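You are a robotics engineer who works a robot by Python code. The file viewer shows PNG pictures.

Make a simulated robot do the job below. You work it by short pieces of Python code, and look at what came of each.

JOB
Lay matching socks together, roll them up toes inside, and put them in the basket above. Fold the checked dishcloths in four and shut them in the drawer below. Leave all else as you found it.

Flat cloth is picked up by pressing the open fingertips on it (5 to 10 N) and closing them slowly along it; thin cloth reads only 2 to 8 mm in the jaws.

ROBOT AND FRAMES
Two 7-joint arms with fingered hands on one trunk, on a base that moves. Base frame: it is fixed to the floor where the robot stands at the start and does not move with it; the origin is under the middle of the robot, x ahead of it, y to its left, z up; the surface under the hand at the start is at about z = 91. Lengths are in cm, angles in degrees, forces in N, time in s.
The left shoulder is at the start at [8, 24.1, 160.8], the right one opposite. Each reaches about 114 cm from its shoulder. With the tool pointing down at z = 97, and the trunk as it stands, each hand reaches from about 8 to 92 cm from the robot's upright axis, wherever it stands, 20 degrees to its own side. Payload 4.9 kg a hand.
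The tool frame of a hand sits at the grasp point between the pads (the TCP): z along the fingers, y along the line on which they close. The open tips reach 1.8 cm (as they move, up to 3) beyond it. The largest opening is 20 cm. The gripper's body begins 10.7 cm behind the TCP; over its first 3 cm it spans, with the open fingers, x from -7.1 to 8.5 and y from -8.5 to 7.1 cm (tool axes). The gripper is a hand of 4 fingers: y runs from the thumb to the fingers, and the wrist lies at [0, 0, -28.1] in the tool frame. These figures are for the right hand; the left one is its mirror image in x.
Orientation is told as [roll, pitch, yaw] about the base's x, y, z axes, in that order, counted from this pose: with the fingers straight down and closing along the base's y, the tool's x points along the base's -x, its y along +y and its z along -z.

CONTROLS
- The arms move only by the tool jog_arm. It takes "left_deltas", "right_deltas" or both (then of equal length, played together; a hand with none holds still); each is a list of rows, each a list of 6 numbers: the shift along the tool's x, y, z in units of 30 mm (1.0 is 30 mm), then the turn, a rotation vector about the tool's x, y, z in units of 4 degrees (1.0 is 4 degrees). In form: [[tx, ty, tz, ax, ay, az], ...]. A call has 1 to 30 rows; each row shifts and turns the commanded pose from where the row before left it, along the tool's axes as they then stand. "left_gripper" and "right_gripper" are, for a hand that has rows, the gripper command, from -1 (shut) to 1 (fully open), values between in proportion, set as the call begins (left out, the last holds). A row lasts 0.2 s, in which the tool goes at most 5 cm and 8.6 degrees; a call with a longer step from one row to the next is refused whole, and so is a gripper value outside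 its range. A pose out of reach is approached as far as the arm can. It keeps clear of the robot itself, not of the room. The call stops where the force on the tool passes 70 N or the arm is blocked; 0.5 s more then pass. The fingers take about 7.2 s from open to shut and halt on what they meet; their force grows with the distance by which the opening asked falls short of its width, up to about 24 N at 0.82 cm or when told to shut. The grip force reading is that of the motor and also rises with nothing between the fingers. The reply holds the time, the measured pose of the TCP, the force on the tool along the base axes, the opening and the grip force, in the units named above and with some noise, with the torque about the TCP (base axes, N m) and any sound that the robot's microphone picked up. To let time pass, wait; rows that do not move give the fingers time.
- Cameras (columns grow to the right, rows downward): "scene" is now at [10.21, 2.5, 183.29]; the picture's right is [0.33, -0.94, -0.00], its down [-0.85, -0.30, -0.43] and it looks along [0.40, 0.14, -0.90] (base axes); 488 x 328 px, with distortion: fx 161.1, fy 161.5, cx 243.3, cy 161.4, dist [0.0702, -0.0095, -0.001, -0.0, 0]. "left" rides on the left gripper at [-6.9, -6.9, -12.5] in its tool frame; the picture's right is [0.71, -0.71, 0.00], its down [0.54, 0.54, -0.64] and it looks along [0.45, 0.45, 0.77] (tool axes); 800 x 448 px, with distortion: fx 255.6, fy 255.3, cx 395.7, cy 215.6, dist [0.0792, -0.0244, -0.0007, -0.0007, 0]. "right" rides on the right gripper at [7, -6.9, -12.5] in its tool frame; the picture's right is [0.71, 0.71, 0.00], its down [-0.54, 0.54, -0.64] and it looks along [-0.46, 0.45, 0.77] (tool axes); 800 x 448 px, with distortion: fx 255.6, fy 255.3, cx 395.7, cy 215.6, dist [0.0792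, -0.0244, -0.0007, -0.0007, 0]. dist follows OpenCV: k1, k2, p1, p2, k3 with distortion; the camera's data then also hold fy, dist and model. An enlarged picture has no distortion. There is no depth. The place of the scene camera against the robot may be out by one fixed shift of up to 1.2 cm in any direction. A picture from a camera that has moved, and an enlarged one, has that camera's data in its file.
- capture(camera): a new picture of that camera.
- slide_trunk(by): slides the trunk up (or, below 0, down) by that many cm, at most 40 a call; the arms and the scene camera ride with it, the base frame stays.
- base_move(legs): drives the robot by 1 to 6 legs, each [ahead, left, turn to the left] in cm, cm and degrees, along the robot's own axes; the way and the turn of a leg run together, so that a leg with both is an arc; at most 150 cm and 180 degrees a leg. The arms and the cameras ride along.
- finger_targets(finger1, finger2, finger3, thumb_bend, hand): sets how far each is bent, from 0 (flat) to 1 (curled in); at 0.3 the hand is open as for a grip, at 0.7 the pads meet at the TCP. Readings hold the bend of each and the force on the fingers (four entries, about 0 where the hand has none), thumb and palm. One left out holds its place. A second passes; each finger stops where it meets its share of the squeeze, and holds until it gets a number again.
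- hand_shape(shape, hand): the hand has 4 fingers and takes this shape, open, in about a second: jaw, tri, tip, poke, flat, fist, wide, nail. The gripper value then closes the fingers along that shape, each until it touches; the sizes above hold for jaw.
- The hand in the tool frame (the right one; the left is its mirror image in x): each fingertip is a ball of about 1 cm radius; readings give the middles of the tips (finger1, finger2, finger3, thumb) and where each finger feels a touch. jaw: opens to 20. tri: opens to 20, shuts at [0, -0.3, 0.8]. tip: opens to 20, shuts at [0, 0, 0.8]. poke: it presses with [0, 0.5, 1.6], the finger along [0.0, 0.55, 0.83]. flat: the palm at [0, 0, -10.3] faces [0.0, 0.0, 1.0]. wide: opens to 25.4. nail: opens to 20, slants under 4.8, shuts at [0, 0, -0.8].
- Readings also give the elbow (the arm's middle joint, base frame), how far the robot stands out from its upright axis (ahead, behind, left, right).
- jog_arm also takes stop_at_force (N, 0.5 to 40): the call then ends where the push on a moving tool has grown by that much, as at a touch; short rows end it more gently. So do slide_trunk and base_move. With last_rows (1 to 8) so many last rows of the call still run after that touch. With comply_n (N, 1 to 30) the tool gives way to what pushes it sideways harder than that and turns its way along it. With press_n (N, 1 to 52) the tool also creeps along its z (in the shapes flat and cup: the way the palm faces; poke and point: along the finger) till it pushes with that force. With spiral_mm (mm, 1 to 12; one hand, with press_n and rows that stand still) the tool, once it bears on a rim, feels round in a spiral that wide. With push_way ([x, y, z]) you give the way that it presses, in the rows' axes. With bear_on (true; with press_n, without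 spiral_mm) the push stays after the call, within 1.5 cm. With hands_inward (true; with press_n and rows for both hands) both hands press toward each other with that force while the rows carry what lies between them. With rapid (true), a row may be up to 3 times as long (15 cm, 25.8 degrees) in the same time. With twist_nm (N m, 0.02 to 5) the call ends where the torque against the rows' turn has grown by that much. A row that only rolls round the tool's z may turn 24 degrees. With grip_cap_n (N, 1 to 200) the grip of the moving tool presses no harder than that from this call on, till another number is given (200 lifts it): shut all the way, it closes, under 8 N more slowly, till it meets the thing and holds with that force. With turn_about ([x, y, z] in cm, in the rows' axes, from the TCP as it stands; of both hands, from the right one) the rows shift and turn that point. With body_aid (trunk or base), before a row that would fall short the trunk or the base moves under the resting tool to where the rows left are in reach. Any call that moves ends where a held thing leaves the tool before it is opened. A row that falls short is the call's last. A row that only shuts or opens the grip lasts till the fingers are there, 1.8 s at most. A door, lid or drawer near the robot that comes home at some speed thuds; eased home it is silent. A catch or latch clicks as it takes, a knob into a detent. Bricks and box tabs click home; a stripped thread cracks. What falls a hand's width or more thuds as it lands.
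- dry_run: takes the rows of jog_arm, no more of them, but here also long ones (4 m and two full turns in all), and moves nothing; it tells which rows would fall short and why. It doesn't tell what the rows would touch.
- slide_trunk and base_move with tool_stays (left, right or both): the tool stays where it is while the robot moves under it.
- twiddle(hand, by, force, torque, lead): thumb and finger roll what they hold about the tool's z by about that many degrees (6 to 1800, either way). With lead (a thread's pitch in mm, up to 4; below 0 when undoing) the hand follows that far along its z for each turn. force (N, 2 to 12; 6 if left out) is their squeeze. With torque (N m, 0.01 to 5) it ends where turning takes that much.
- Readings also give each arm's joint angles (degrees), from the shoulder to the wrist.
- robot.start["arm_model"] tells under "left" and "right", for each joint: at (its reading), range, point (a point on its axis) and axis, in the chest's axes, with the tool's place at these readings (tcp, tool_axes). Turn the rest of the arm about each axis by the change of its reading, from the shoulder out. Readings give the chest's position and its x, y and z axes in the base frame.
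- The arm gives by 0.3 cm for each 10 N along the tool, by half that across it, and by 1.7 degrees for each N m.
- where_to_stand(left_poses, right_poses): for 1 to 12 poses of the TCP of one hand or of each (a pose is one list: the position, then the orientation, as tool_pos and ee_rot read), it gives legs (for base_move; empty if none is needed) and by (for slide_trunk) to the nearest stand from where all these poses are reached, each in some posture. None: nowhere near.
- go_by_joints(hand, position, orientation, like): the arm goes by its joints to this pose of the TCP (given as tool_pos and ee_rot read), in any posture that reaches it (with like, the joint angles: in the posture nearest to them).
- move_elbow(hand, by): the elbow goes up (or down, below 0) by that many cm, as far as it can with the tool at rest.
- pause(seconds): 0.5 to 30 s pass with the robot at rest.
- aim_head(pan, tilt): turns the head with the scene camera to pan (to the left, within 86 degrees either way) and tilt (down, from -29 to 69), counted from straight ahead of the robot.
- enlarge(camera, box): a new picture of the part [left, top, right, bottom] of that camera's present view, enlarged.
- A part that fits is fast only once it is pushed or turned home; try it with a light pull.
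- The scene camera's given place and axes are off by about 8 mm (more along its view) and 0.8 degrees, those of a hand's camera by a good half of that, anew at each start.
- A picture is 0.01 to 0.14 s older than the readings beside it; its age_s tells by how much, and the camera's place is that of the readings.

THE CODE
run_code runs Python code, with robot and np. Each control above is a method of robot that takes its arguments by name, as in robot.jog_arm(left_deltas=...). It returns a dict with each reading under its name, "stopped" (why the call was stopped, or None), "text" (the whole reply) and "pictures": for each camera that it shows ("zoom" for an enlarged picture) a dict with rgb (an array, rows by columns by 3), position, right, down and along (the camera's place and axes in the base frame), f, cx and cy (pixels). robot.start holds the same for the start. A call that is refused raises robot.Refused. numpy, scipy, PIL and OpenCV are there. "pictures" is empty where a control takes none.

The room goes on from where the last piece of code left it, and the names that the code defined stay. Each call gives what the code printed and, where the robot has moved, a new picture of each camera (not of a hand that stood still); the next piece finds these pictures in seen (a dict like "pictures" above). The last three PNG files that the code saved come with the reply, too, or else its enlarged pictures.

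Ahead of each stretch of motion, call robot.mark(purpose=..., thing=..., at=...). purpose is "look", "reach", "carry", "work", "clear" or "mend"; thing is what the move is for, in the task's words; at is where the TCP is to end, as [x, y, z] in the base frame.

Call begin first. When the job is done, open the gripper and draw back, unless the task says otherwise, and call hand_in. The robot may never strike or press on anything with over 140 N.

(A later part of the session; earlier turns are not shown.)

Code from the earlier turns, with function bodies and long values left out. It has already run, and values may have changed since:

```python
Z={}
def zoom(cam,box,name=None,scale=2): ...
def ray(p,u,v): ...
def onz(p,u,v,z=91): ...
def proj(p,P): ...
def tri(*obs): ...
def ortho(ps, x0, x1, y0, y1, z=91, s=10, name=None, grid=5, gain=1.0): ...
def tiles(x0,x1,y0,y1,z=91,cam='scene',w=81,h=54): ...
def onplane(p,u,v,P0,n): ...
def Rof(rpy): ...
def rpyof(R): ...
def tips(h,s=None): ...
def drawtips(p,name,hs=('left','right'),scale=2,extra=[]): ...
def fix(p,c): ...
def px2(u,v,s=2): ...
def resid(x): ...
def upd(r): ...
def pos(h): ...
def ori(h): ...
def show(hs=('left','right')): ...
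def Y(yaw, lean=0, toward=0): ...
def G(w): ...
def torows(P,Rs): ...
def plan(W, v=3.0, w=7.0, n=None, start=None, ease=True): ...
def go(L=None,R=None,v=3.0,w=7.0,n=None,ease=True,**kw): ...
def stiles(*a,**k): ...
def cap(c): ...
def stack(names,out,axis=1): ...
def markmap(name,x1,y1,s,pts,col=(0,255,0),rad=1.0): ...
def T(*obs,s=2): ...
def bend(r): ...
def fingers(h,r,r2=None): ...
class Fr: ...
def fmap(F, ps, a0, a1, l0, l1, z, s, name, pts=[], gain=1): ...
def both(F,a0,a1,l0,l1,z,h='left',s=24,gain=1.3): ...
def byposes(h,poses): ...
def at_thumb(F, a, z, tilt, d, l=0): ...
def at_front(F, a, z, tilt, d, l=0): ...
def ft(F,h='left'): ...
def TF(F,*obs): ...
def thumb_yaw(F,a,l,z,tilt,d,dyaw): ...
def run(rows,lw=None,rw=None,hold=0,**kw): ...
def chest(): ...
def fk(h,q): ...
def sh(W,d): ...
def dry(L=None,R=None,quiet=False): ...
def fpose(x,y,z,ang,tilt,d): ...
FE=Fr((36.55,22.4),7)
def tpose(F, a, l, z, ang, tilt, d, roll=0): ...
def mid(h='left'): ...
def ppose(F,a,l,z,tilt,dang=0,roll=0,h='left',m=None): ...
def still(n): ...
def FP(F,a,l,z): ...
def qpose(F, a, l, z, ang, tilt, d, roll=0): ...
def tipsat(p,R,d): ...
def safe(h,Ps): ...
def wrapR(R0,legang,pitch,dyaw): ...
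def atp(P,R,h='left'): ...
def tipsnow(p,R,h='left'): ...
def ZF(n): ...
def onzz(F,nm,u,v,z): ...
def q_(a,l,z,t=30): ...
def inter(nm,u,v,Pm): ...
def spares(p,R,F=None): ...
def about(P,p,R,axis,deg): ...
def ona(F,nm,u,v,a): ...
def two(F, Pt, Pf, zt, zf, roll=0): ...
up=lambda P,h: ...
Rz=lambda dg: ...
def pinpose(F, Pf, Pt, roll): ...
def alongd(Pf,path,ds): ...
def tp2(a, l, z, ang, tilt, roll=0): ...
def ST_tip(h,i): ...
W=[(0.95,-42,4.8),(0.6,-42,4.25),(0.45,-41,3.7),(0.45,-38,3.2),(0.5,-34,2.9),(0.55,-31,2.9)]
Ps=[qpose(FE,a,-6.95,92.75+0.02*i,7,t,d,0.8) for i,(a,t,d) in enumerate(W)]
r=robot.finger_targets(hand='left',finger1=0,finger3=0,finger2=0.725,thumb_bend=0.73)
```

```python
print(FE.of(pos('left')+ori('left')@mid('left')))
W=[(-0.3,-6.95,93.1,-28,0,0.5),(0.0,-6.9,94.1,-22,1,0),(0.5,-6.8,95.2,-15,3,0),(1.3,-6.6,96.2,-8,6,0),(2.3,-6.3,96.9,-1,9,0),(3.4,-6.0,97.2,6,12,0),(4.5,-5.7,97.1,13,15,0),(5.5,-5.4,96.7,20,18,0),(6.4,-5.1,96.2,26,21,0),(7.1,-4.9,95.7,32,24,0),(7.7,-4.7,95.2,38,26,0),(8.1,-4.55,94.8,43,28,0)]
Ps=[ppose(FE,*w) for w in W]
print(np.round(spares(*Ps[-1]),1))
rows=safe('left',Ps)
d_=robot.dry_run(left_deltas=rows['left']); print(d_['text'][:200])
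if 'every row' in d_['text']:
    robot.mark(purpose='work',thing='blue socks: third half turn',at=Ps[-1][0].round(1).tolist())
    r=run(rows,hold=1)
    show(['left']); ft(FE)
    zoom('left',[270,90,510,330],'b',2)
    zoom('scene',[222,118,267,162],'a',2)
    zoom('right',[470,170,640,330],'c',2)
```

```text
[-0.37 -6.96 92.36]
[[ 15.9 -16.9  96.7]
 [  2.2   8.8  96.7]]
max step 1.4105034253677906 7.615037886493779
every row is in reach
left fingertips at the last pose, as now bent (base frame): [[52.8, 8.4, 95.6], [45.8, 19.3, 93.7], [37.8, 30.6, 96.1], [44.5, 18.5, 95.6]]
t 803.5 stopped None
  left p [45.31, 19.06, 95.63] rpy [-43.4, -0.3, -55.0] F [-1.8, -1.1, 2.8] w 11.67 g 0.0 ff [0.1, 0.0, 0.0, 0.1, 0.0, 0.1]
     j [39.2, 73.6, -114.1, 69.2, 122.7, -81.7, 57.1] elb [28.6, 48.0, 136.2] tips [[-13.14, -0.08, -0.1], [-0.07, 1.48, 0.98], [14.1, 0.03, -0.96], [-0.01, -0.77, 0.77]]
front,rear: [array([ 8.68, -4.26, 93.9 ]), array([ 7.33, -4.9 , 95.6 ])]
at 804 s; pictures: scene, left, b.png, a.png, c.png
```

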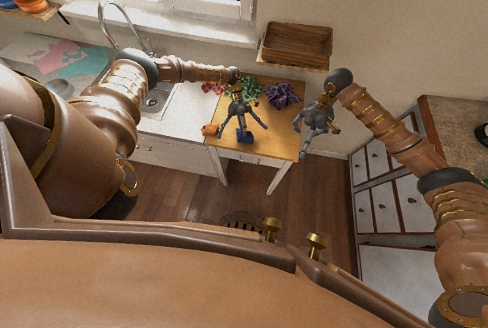

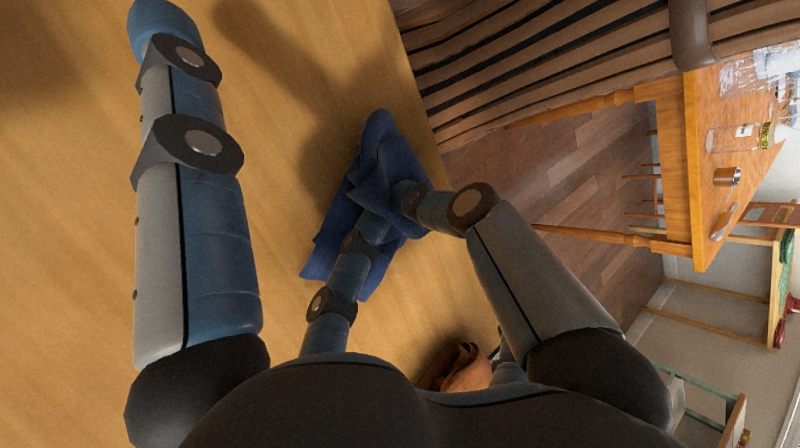

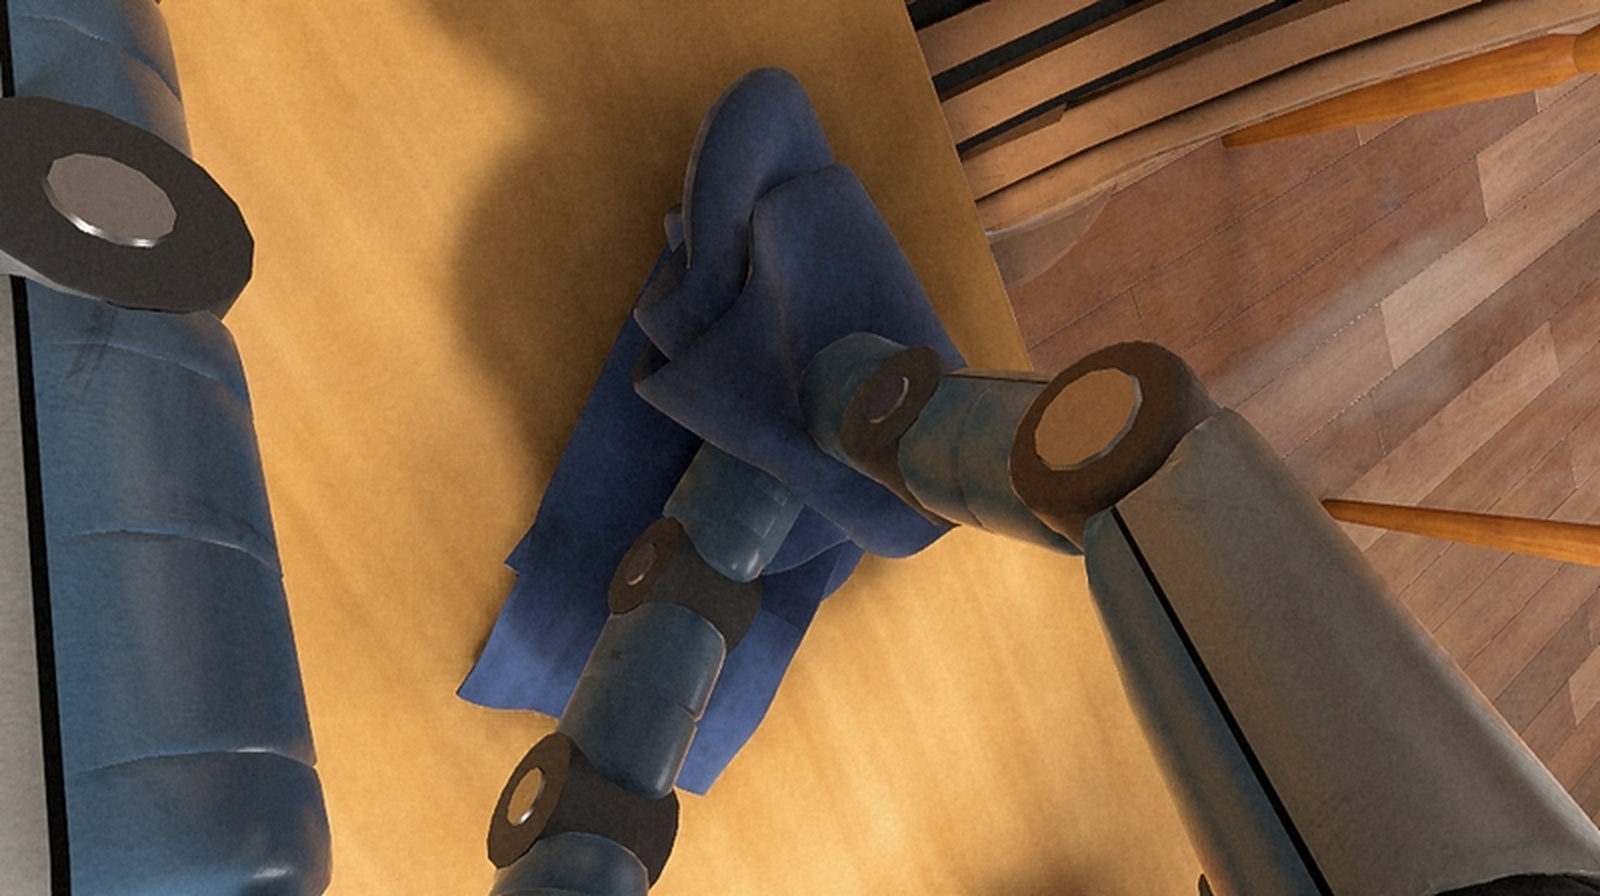

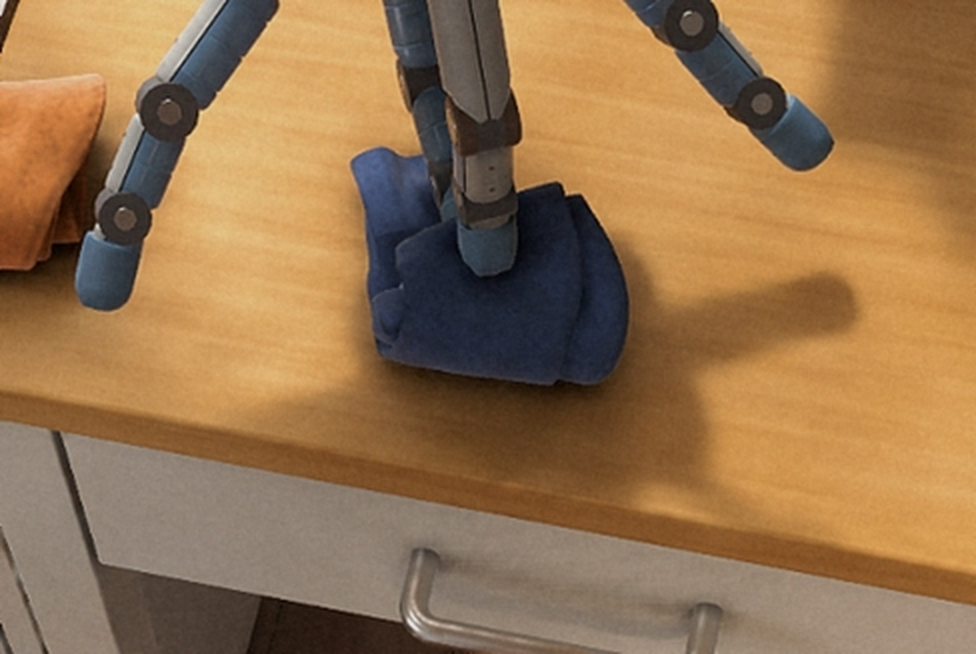

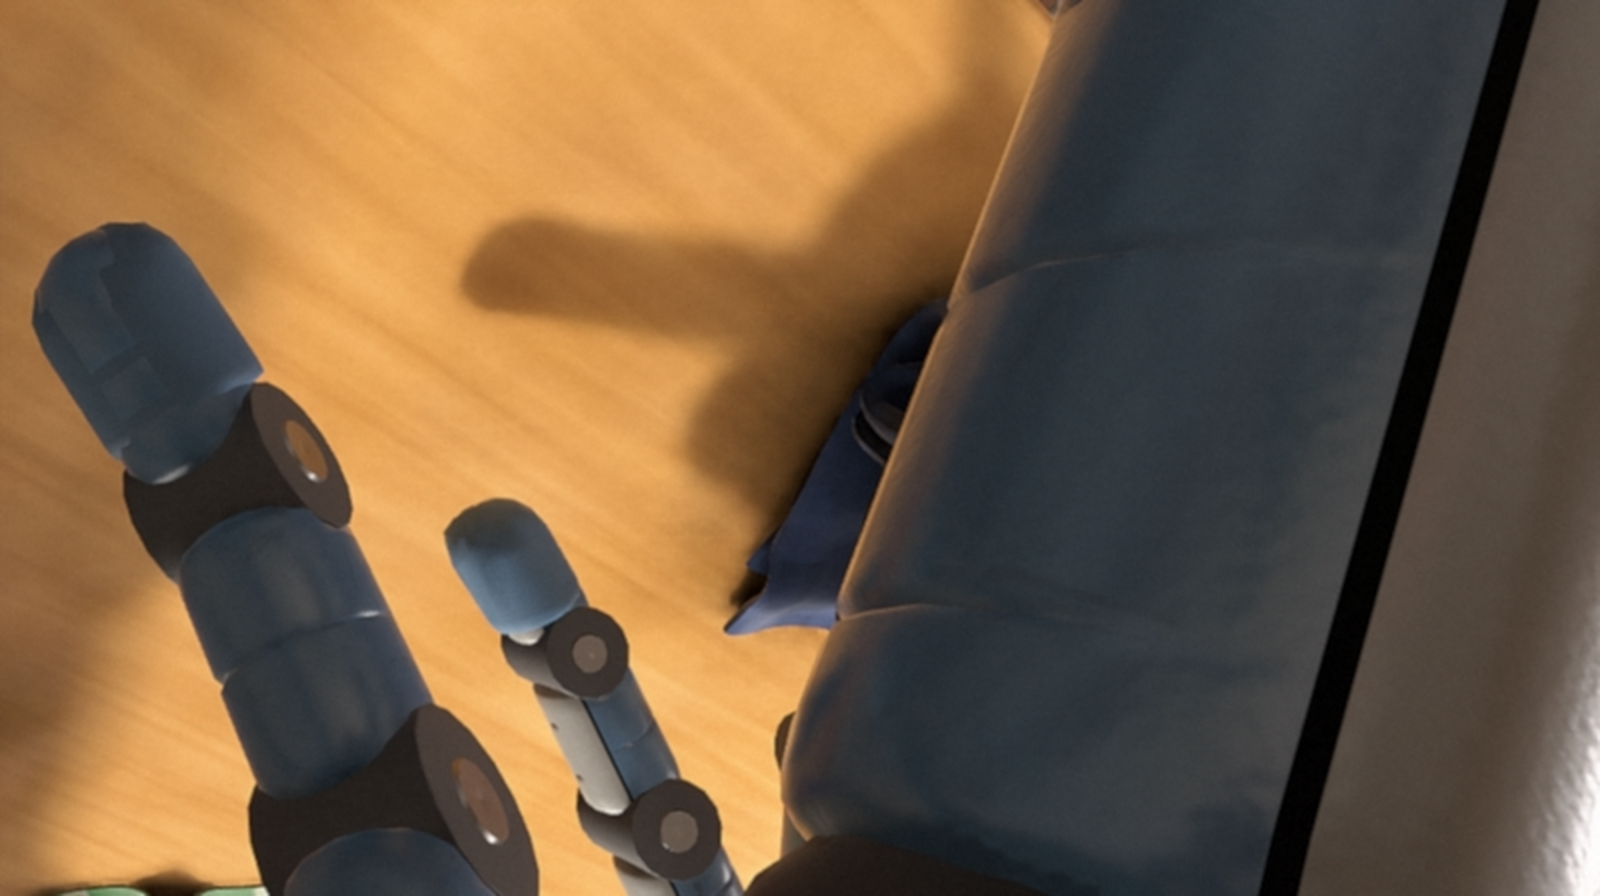

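```python
W=[(7.25,-4.95,95.45,35.5,2.6),(7.15,-5,95.1,27.5,3.1),(7.05,-5.05,94.75,19.5,3.65),(7.0,-5.1,94.35,11.5,4.2),(6.95,-5.1,93.95,3.5,4.75),(6.95,-5.1,93.6,-4,5.3),(6.95,-5.1,93.4,-9,5.85),(6.95,-5.1,93.3,-11,6.3)]
Ps=[tpose(FE,a,l,z,35,t,d,0) for a,l,z,t,d in W]
robot.mark(purpose='work',thing='blue socks: lay the roll down',at=Ps[-1][0].round(1).tolist())
r=run(safe('left',Ps),lw=4.4,hold=1)
show(['left']); ft(FE)
zoom('left',[270,70,510,310],'b',2)
zoom('scene',[222,118,267,162],'a',2)
zoom('right',[470,170,640,330],'c',2)
```

```text
max step 0.4432645131769262 8.000000000000014
t 805.9 stopped None
  left p [46.53, 19.74, 94.81] rpy [11.2, 0.1, -54.9] F [-1.5, -0.3, 3.8] w 4.39 g 0.0 ff [0.0, 0.0, 0.0, 0.0, 0.0, 0.0]
     j [36.1, 90.2, -129.0, 110.0, 62.5, -58.9, 120.8] elb [31.4, 47.8, 148.0] tips [[-14.56, -0.03, -1.38], [0.02, 3.24, 0.79], [14.65, 0.02, -1.26], [0.0, -2.94, 0.84]]
front,rear: [array([12.51, -2.27, 94.66]), array([ 7.18, -5.14, 93.41])]
at 806 s; pictures: scene, left, b.png, a.png, c.png
```

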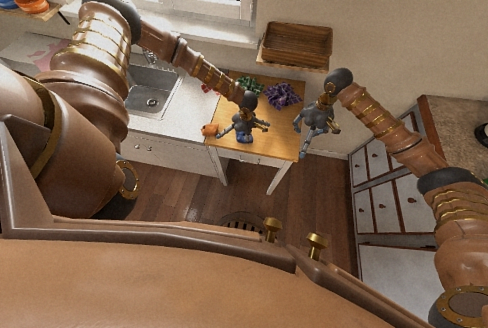

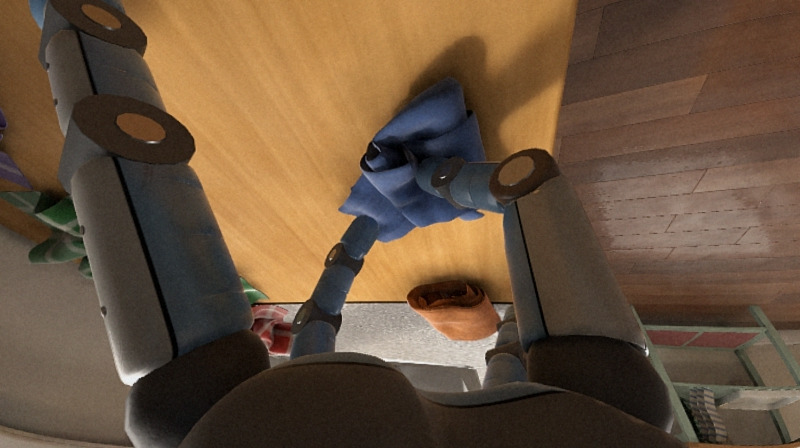

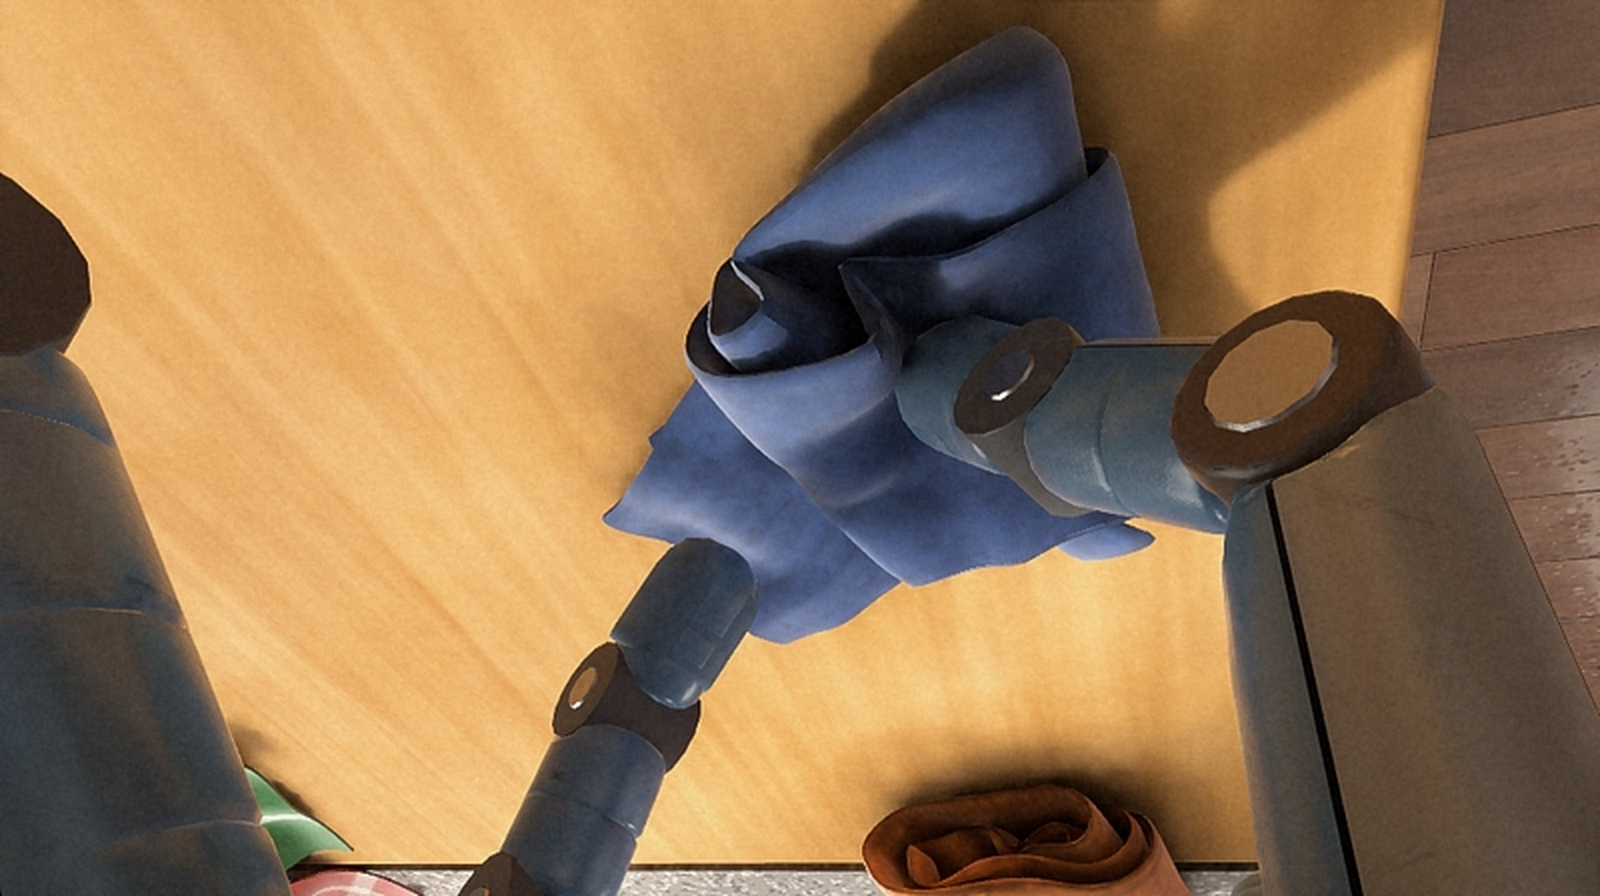

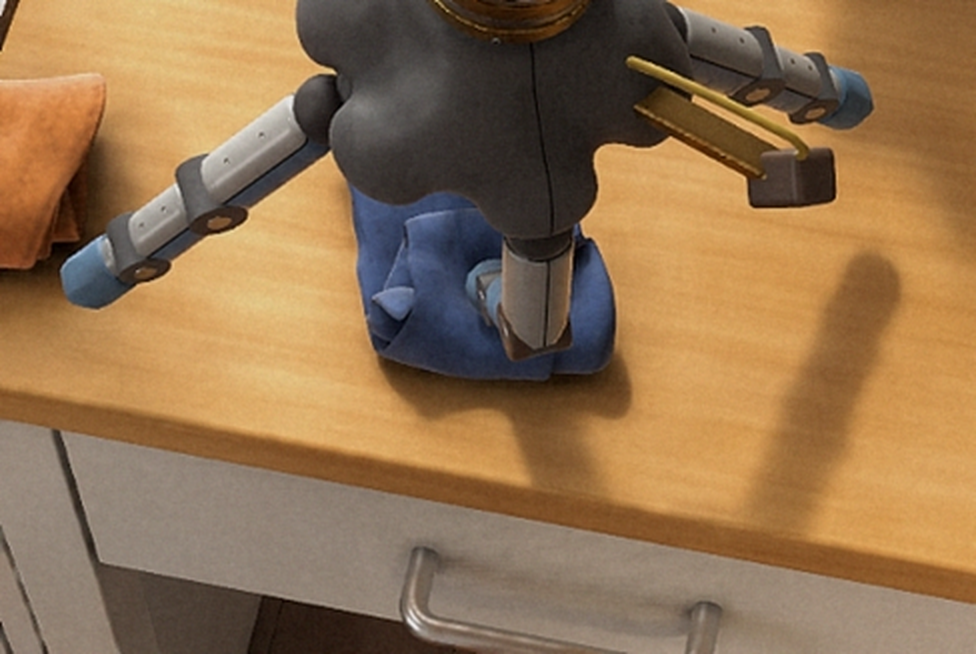

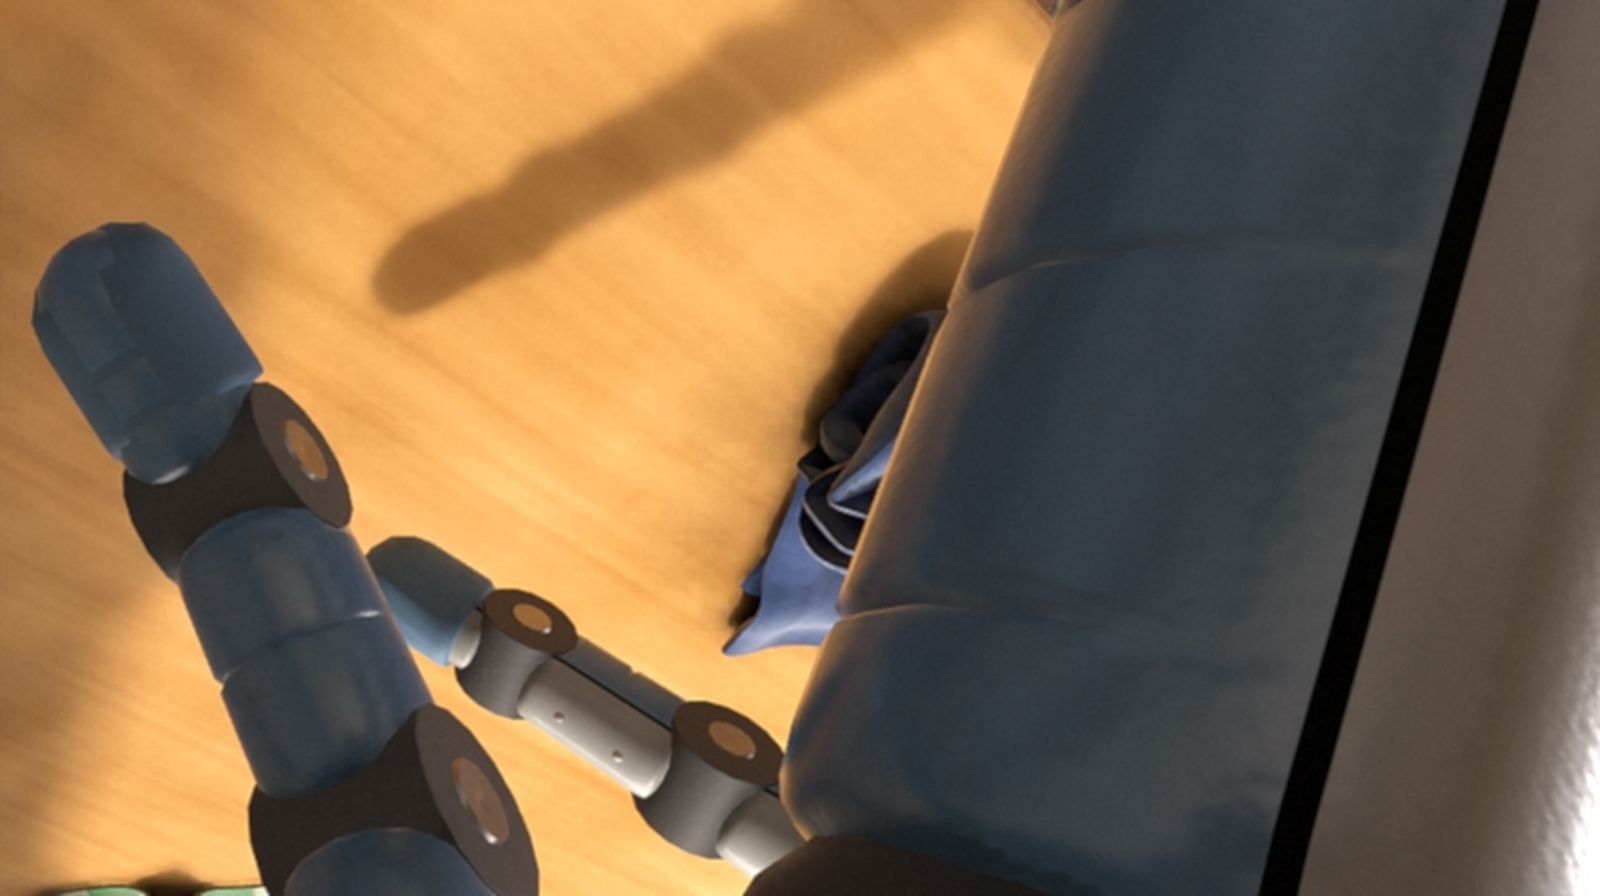

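```python
for nm,(u,v,z) in dict(nearL=(378,352,92.6),nearM=(480,378,92.6),nearR=(605,372,92.6),farL=(408,215,94.3)).items(): print(nm,np.round(onzz(FE,'a',u,v,z),1))
W=[(13.0,-2.1,95.6,-9,34),(13.4,-2.1,97.0,-6,32),(12.5,-2.8,97.8,-5,28),(10.8,-3.9,98.0,-6,24),(9.2,-4.9,97.8,-8,20),(8.3,-5.4,97.3,-11,17),(8.0,-5.6,96.5,-14.5,16),(8.0,-5.6,95.5,-18,15),(8.0,-5.6,94.5,-21,15),(8.0,-5.6,93.7,-22,15),(8.0,-5.6,93.2,-22,15)]
dd=np.minimum(6.25+0.55*np.arange(1,12),10.7)
Ps=[qpose(FE,a,l,z,hd,t,d,0) for (a,l,z,t,hd),d in zip(W,dd)]
for p,d in zip(Ps,dd): print(np.round(FE.of(p[0]+p[1]@np.array([0,-d/2,.8])),1),np.round(spares(*p),1).tolist())
robot.mark(purpose='reach',thing='blue socks: finger on the roll for the last half turn',at=Ps[-1][0].round(1).tolist())
r=run(safe('left',Ps),lw=8.8,hold=1)
show(['left']); ft(FE)
zoom('left',[270,120,490,340],'b',2)
zoom('scene',[222,118,267,162],'a',2)
```

```text
nearL [ 3.6 -1.7 92.6]
nearM [ 3.3 -5.8 92.6]
nearR [  4.5 -10.3  92.6]
farL [ 8.7 -1.8 94.3]
[ 7.  -5.1 94.5] [[16.3, -16.8, 97.1], [3.1, 9.2, 97.1]]
[ 6.8 -5.2 96.2] [[16.1, -17.0, 98.7], [3.7, 9.5, 98.7]]
[ 5.2 -5.6 97.1] [[13.9, -17.9, 99.5], [3.4, 9.4, 99.5]]
[ 2.8 -6.4 97.1] [[10.8, -19.2, 99.6], [2.3, 8.8, 99.6]]
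[ 0.5 -6.9 96.5] [[7.9, -20.2, 99.3], [1.3, 8.3, 99.3]]
[-0.9 -7.  95.5] [[5.8, -20.7, 98.5], [0.8, 8.1, 98.5]]
[-1.7 -7.1 94. ] [[4.9, -20.9, 97.3], [0.4, 8.0, 97.3]]
[-2.  -7.  92.2] [[4.4, -20.9, 95.9], [0.3, 8.1, 95.9]]
[-1.9 -7.  90.7] [[4.3, -20.9, 94.5], [0.3, 8.1, 94.5]]
[-1.8 -7.  89.7] [[4.3, -20.9, 93.6], [0.3, 8.1, 93.6]]
[-1.8 -7.  89.2] [[4.3, -20.9, 93.1], [0.3, 8.1, 93.1]]
max step 2.257040981759295 4.47195429413018
t 808.5 stopped None
  left p [40.13, 16.58, 91.98] rpy [22.2, 0.2, -74.9] F [-1.2, -1.1, 4.6] w 9.03 g 0.1 ff [0.1, 0.1, 0.1, 0.0, 0.1, 0.0]
     j [36.4, 82.6, -134.4, 121.2, 34.4, -68.8, 122.6] elb [30.5, 47.8, 141.9] tips [[-14.56, -0.03, -1.38], [-0.03, 5.38, 0.83], [14.65, 0.02, -1.26], [0.05, -5.52, 0.82]]
front,rear: [array([ 8.09, -5.5 , 93.24]), array([-1.92, -6.83, 89.14])]
at 809 s; pictures: scene, left, b.png, a.png
```

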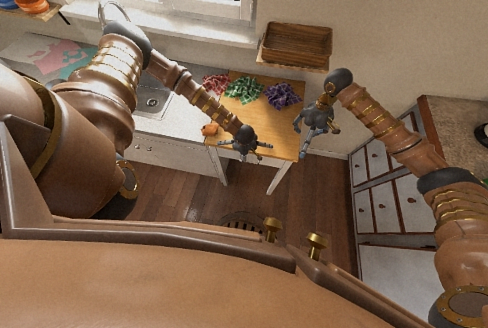

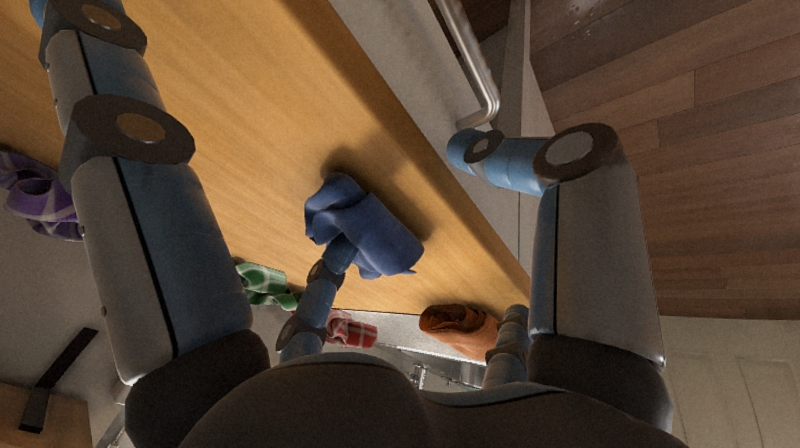

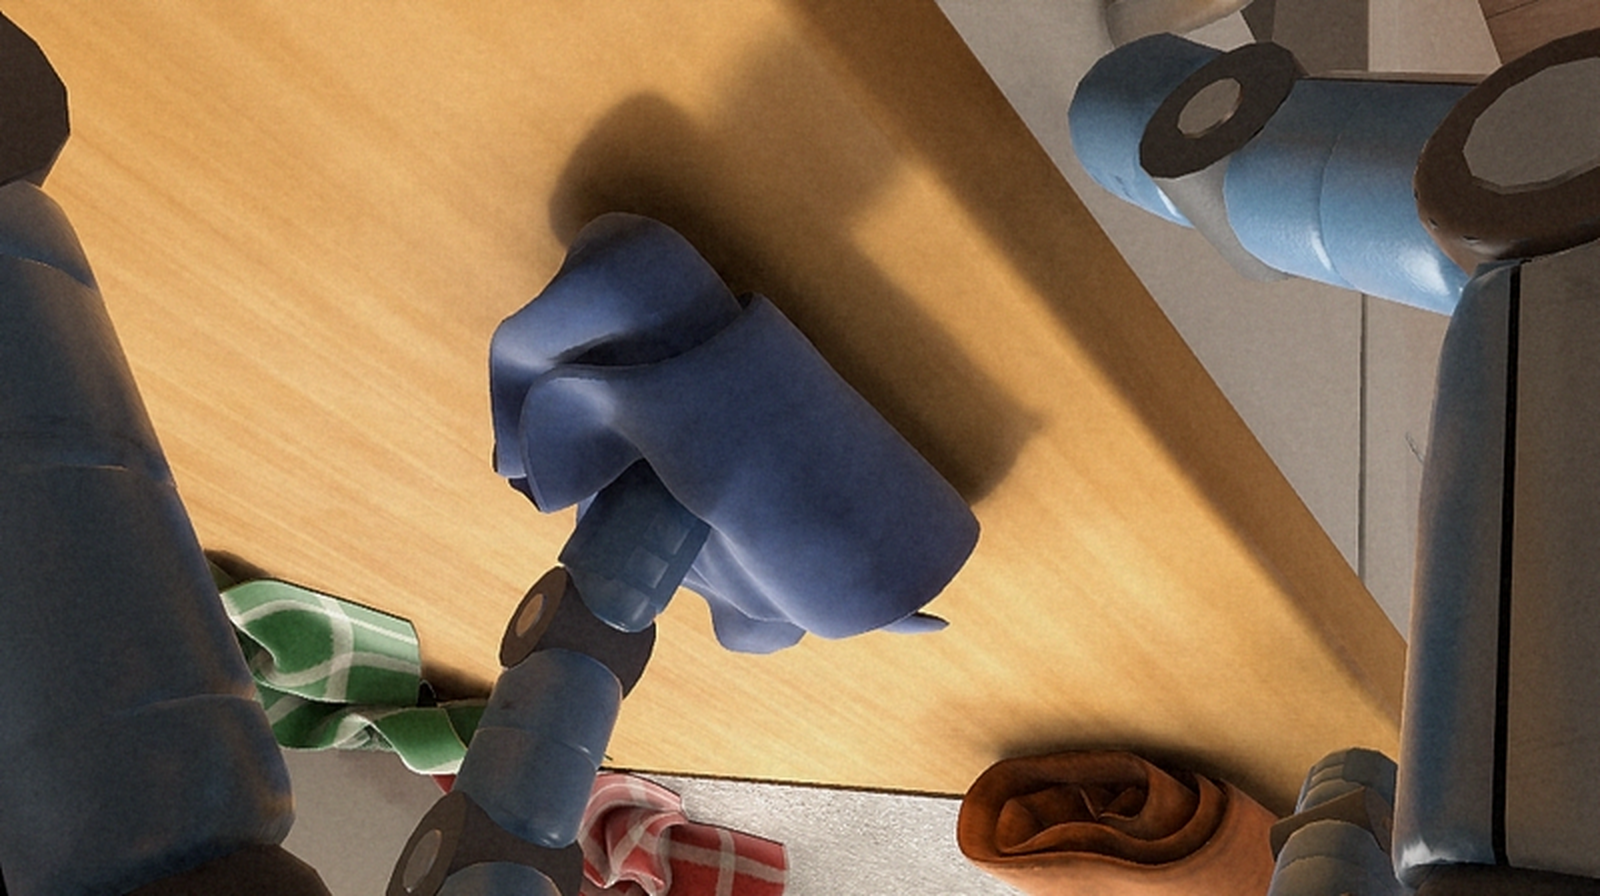

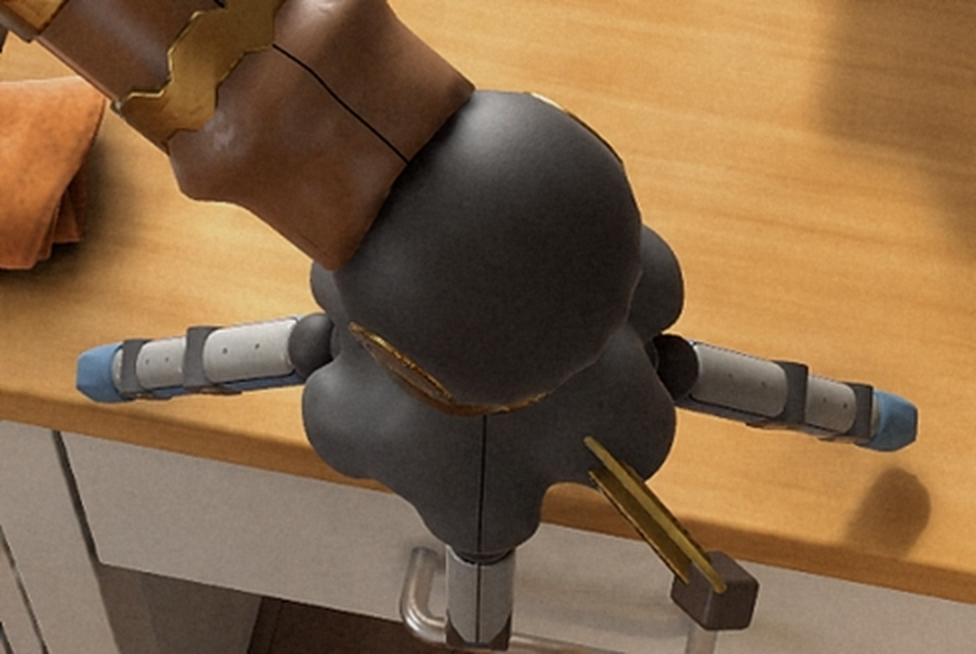

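```python
N=10
aa=np.linspace(8.05,1.0,N+1)[1:]; tt=[-21.5,-21.5,-22,-23,-24.5,-27,-30,-34,-38,-42]; dd=np.linspace(10.8,5.4,N+1)[1:]
hh=np.linspace(15,13,N+1)[1:]; ll=np.linspace(-5.55,-6.0,N+1)[1:]
Ps=[qpose(FE,a,l,93.1,h,t,d,0) for a,l,t,d,h in zip(aa,ll,tt,dd,hh)]
for p,d in zip(Ps,dd): print(np.round(FE.of(p[0]+p[1]@np.array([0,-d/2,.8])),1),np.round(spares(*p),1).tolist())
robot.mark(purpose='work',thing='blue socks: draw the roll to the edge',at=Ps[-1][0].round(1).tolist())
r=run(safe('left',Ps),lw=3.5,hold=1)
show(['left']); ft(FE)
zoom('left',[290,100,510,320],'b',2)
zoom('scene',[222,118,267,162],'a',2)
```

```text
[-2.1 -6.9 89.3] [[3.8, -20.8, 93.2], [-0.1, 8.1, 93.2]]
[-2.3 -6.8 89.5] [[3.3, -20.8, 93.3], [-0.5, 8.1, 93.3]]
[-2.5 -6.8 89.7] [[2.8, -20.8, 93.3], [-0.9, 8.1, 93.3]]
[-2.7 -6.7 89.7] [[2.3, -20.8, 93.3], [-1.4, 8.2, 93.3]]
[-2.8 -6.7 89.7] [[1.8, -20.8, 93.3], [-1.8, 8.2, 93.3]]
[-2.9 -6.6 89.7] [[1.3, -20.8, 93.3], [-2.2, 8.2, 93.3]]
[-2.9 -6.6 89.6] [[0.7, -20.8, 93.2], [-2.6, 8.2, 93.2]]
[-2.9 -6.5 89.5] [[0.2, -20.8, 93.0], [-3.1, 8.2, 93.0]]
[-2.9 -6.5 89.4] [[-0.3, -20.9, 92.9], [-3.5, 8.2, 92.9]]
[-3.  -6.4 89.5] [[-0.9, -20.9, 92.9], [-3.9, 8.2, 92.9]]
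max step 0.5233030872179832 4.004994850485393
t 811.2 stopped None
  left p [35.65, 15.97, 91.84] rpy [41.8, -0.1, -77.0] F [-1.1, -1.7, 1.2] w 3.95 g 0.0 ff [0.1, 0.0, 0.1, 0.1, 0.0, 0.0]
     j [34.0, 72.7, -143.9, 126.7, 6.6, -92.0, 134.5] elb [29.3, 45.3, 134.0] tips [[-14.41, -0.04, -1.11], [0.04, 2.99, 0.72], [14.25, 0.04, -1.1], [-0.05, -2.33, 0.65]]
front,rear: [array([ 1.01, -5.95, 93.3 ]), array([-2.97, -6.46, 89.8 ])]
at 812 s; pictures: scene, left, b.png, a.png
```

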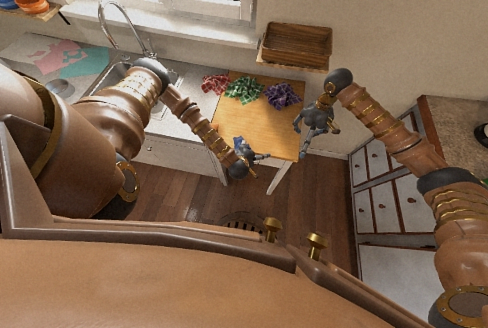

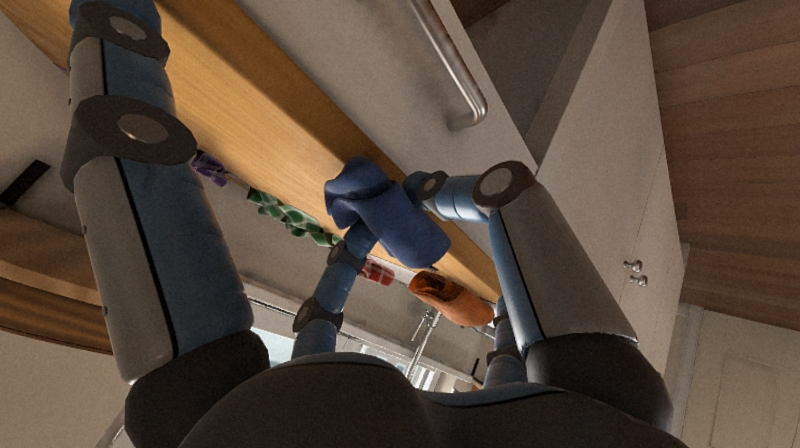

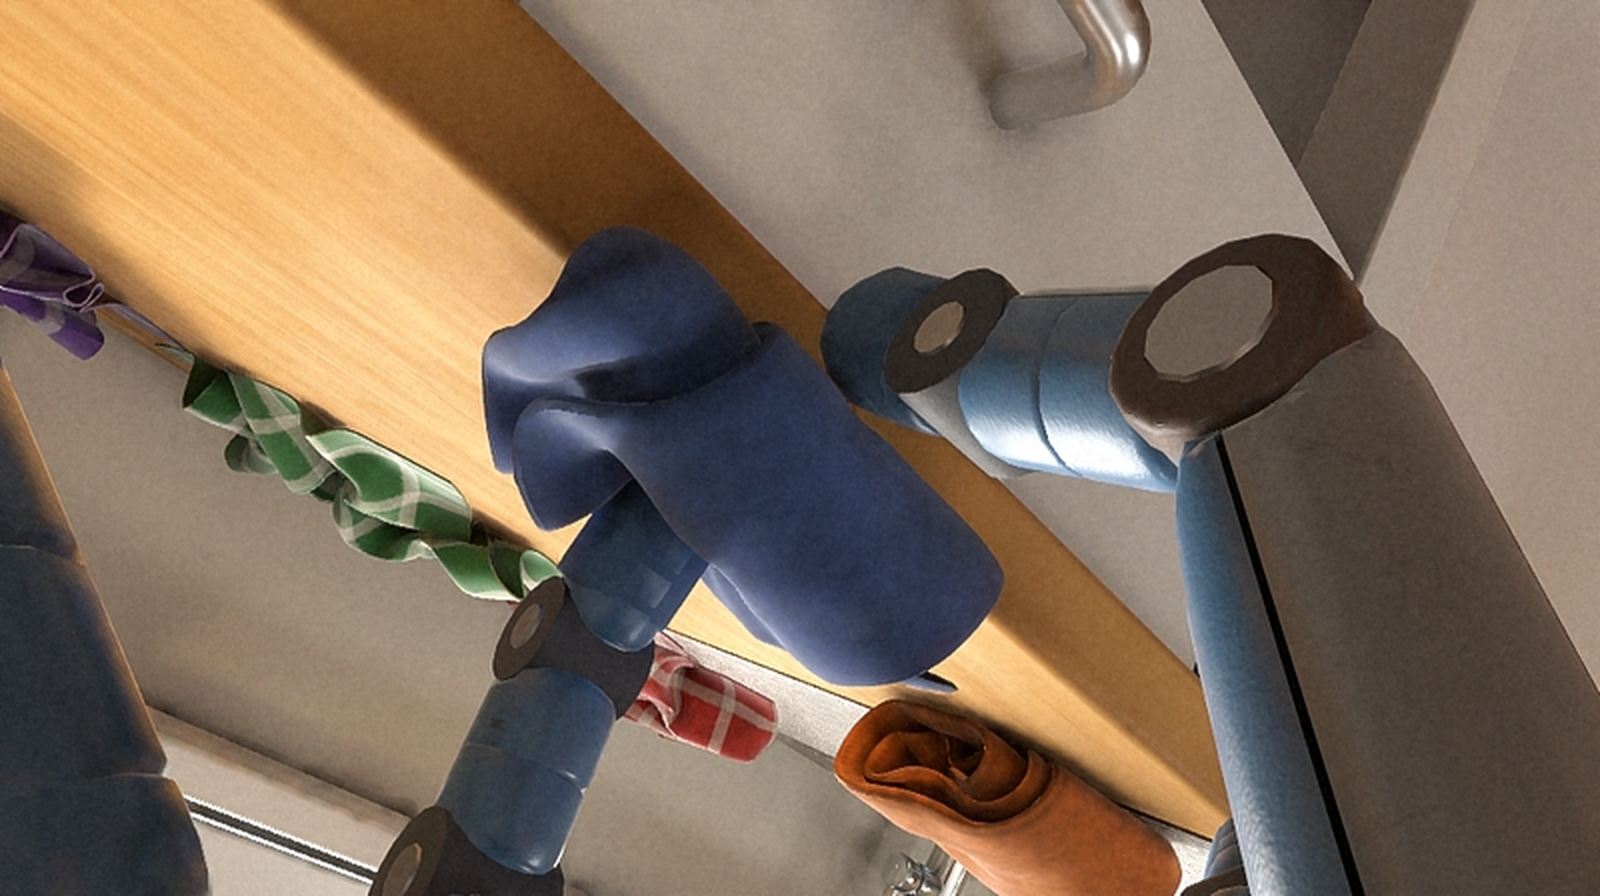

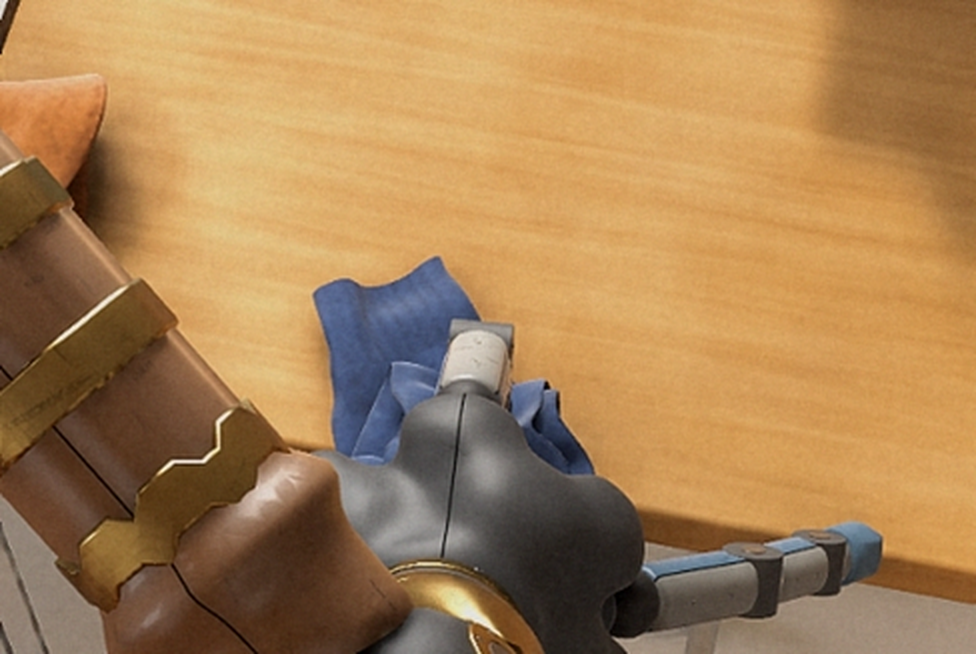

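```python
W=[(0.95,-42,4.95),(0.9,-41.5,4.4),(0.9,-40,3.85),(0.9,-37,3.3),(0.9,-34,3.05),(0.9,-31,3.05)]
Ps=[qpose(FE,a,-5.95,93.15,13,t,d,0.8) for i,(a,t,d) in enumerate(W)]
robot.mark(purpose='work',thing='blue socks: pinch the roll',at=Ps[-1][0].round(1).tolist())
r=run(safe('left',Ps),lw=1.1)
ft(FE)
r=robot.finger_targets(hand='left',finger1=0,finger3=0,finger2=0.72,thumb_bend=0.725); upd(r)
show(['left']); ft(FE)
zoom('left',[290,100,510,320],'b',2)
zoom('scene',[222,118,267,162],'a',2)
for nm,(u,v,z) in dict(cuffL=(318,290,91.8),cuffR=(438,258,91.8)).items(): print(nm,np.round(onzz(FE,'a',u,v,z),1))
```

```text
max step 0.3731625953387648 3.0000000000000133
front,rear: [array([ 1.01, -5.97, 93.67]), array([-1.77, -6.15, 91.92])]
t 815.3 stopped None
  left p [36.54, 16.2, 93.03] rpy [30.9, 1.0, -77.3] F [-1.5, -1.1, 0.4] w 11.08 g 0.0 ff [0.0, 0.0, 0.1, 0.0, 0.1, 0.0]
     j [36.8, 78.0, -137.9, 127.7, 20.6, -81.8, 127.5] elb [29.5, 47.7, 138.2] tips [[-12.46, 0.02, 0.03], [0.06, 2.09, 0.71], [12.75, -0.03, -0.07], [0.0, -0.98, 0.64]]
front,rear: [array([ 1.38, -5.89, 93.5 ]), array([-1.28, -6.19, 91.98])]
cuffL [ 6.4  1.3 91.8]
cuffR [ 8.8 -2.9 91.8]
at 816 s; pictures: scene, left, b.png, a.png
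```

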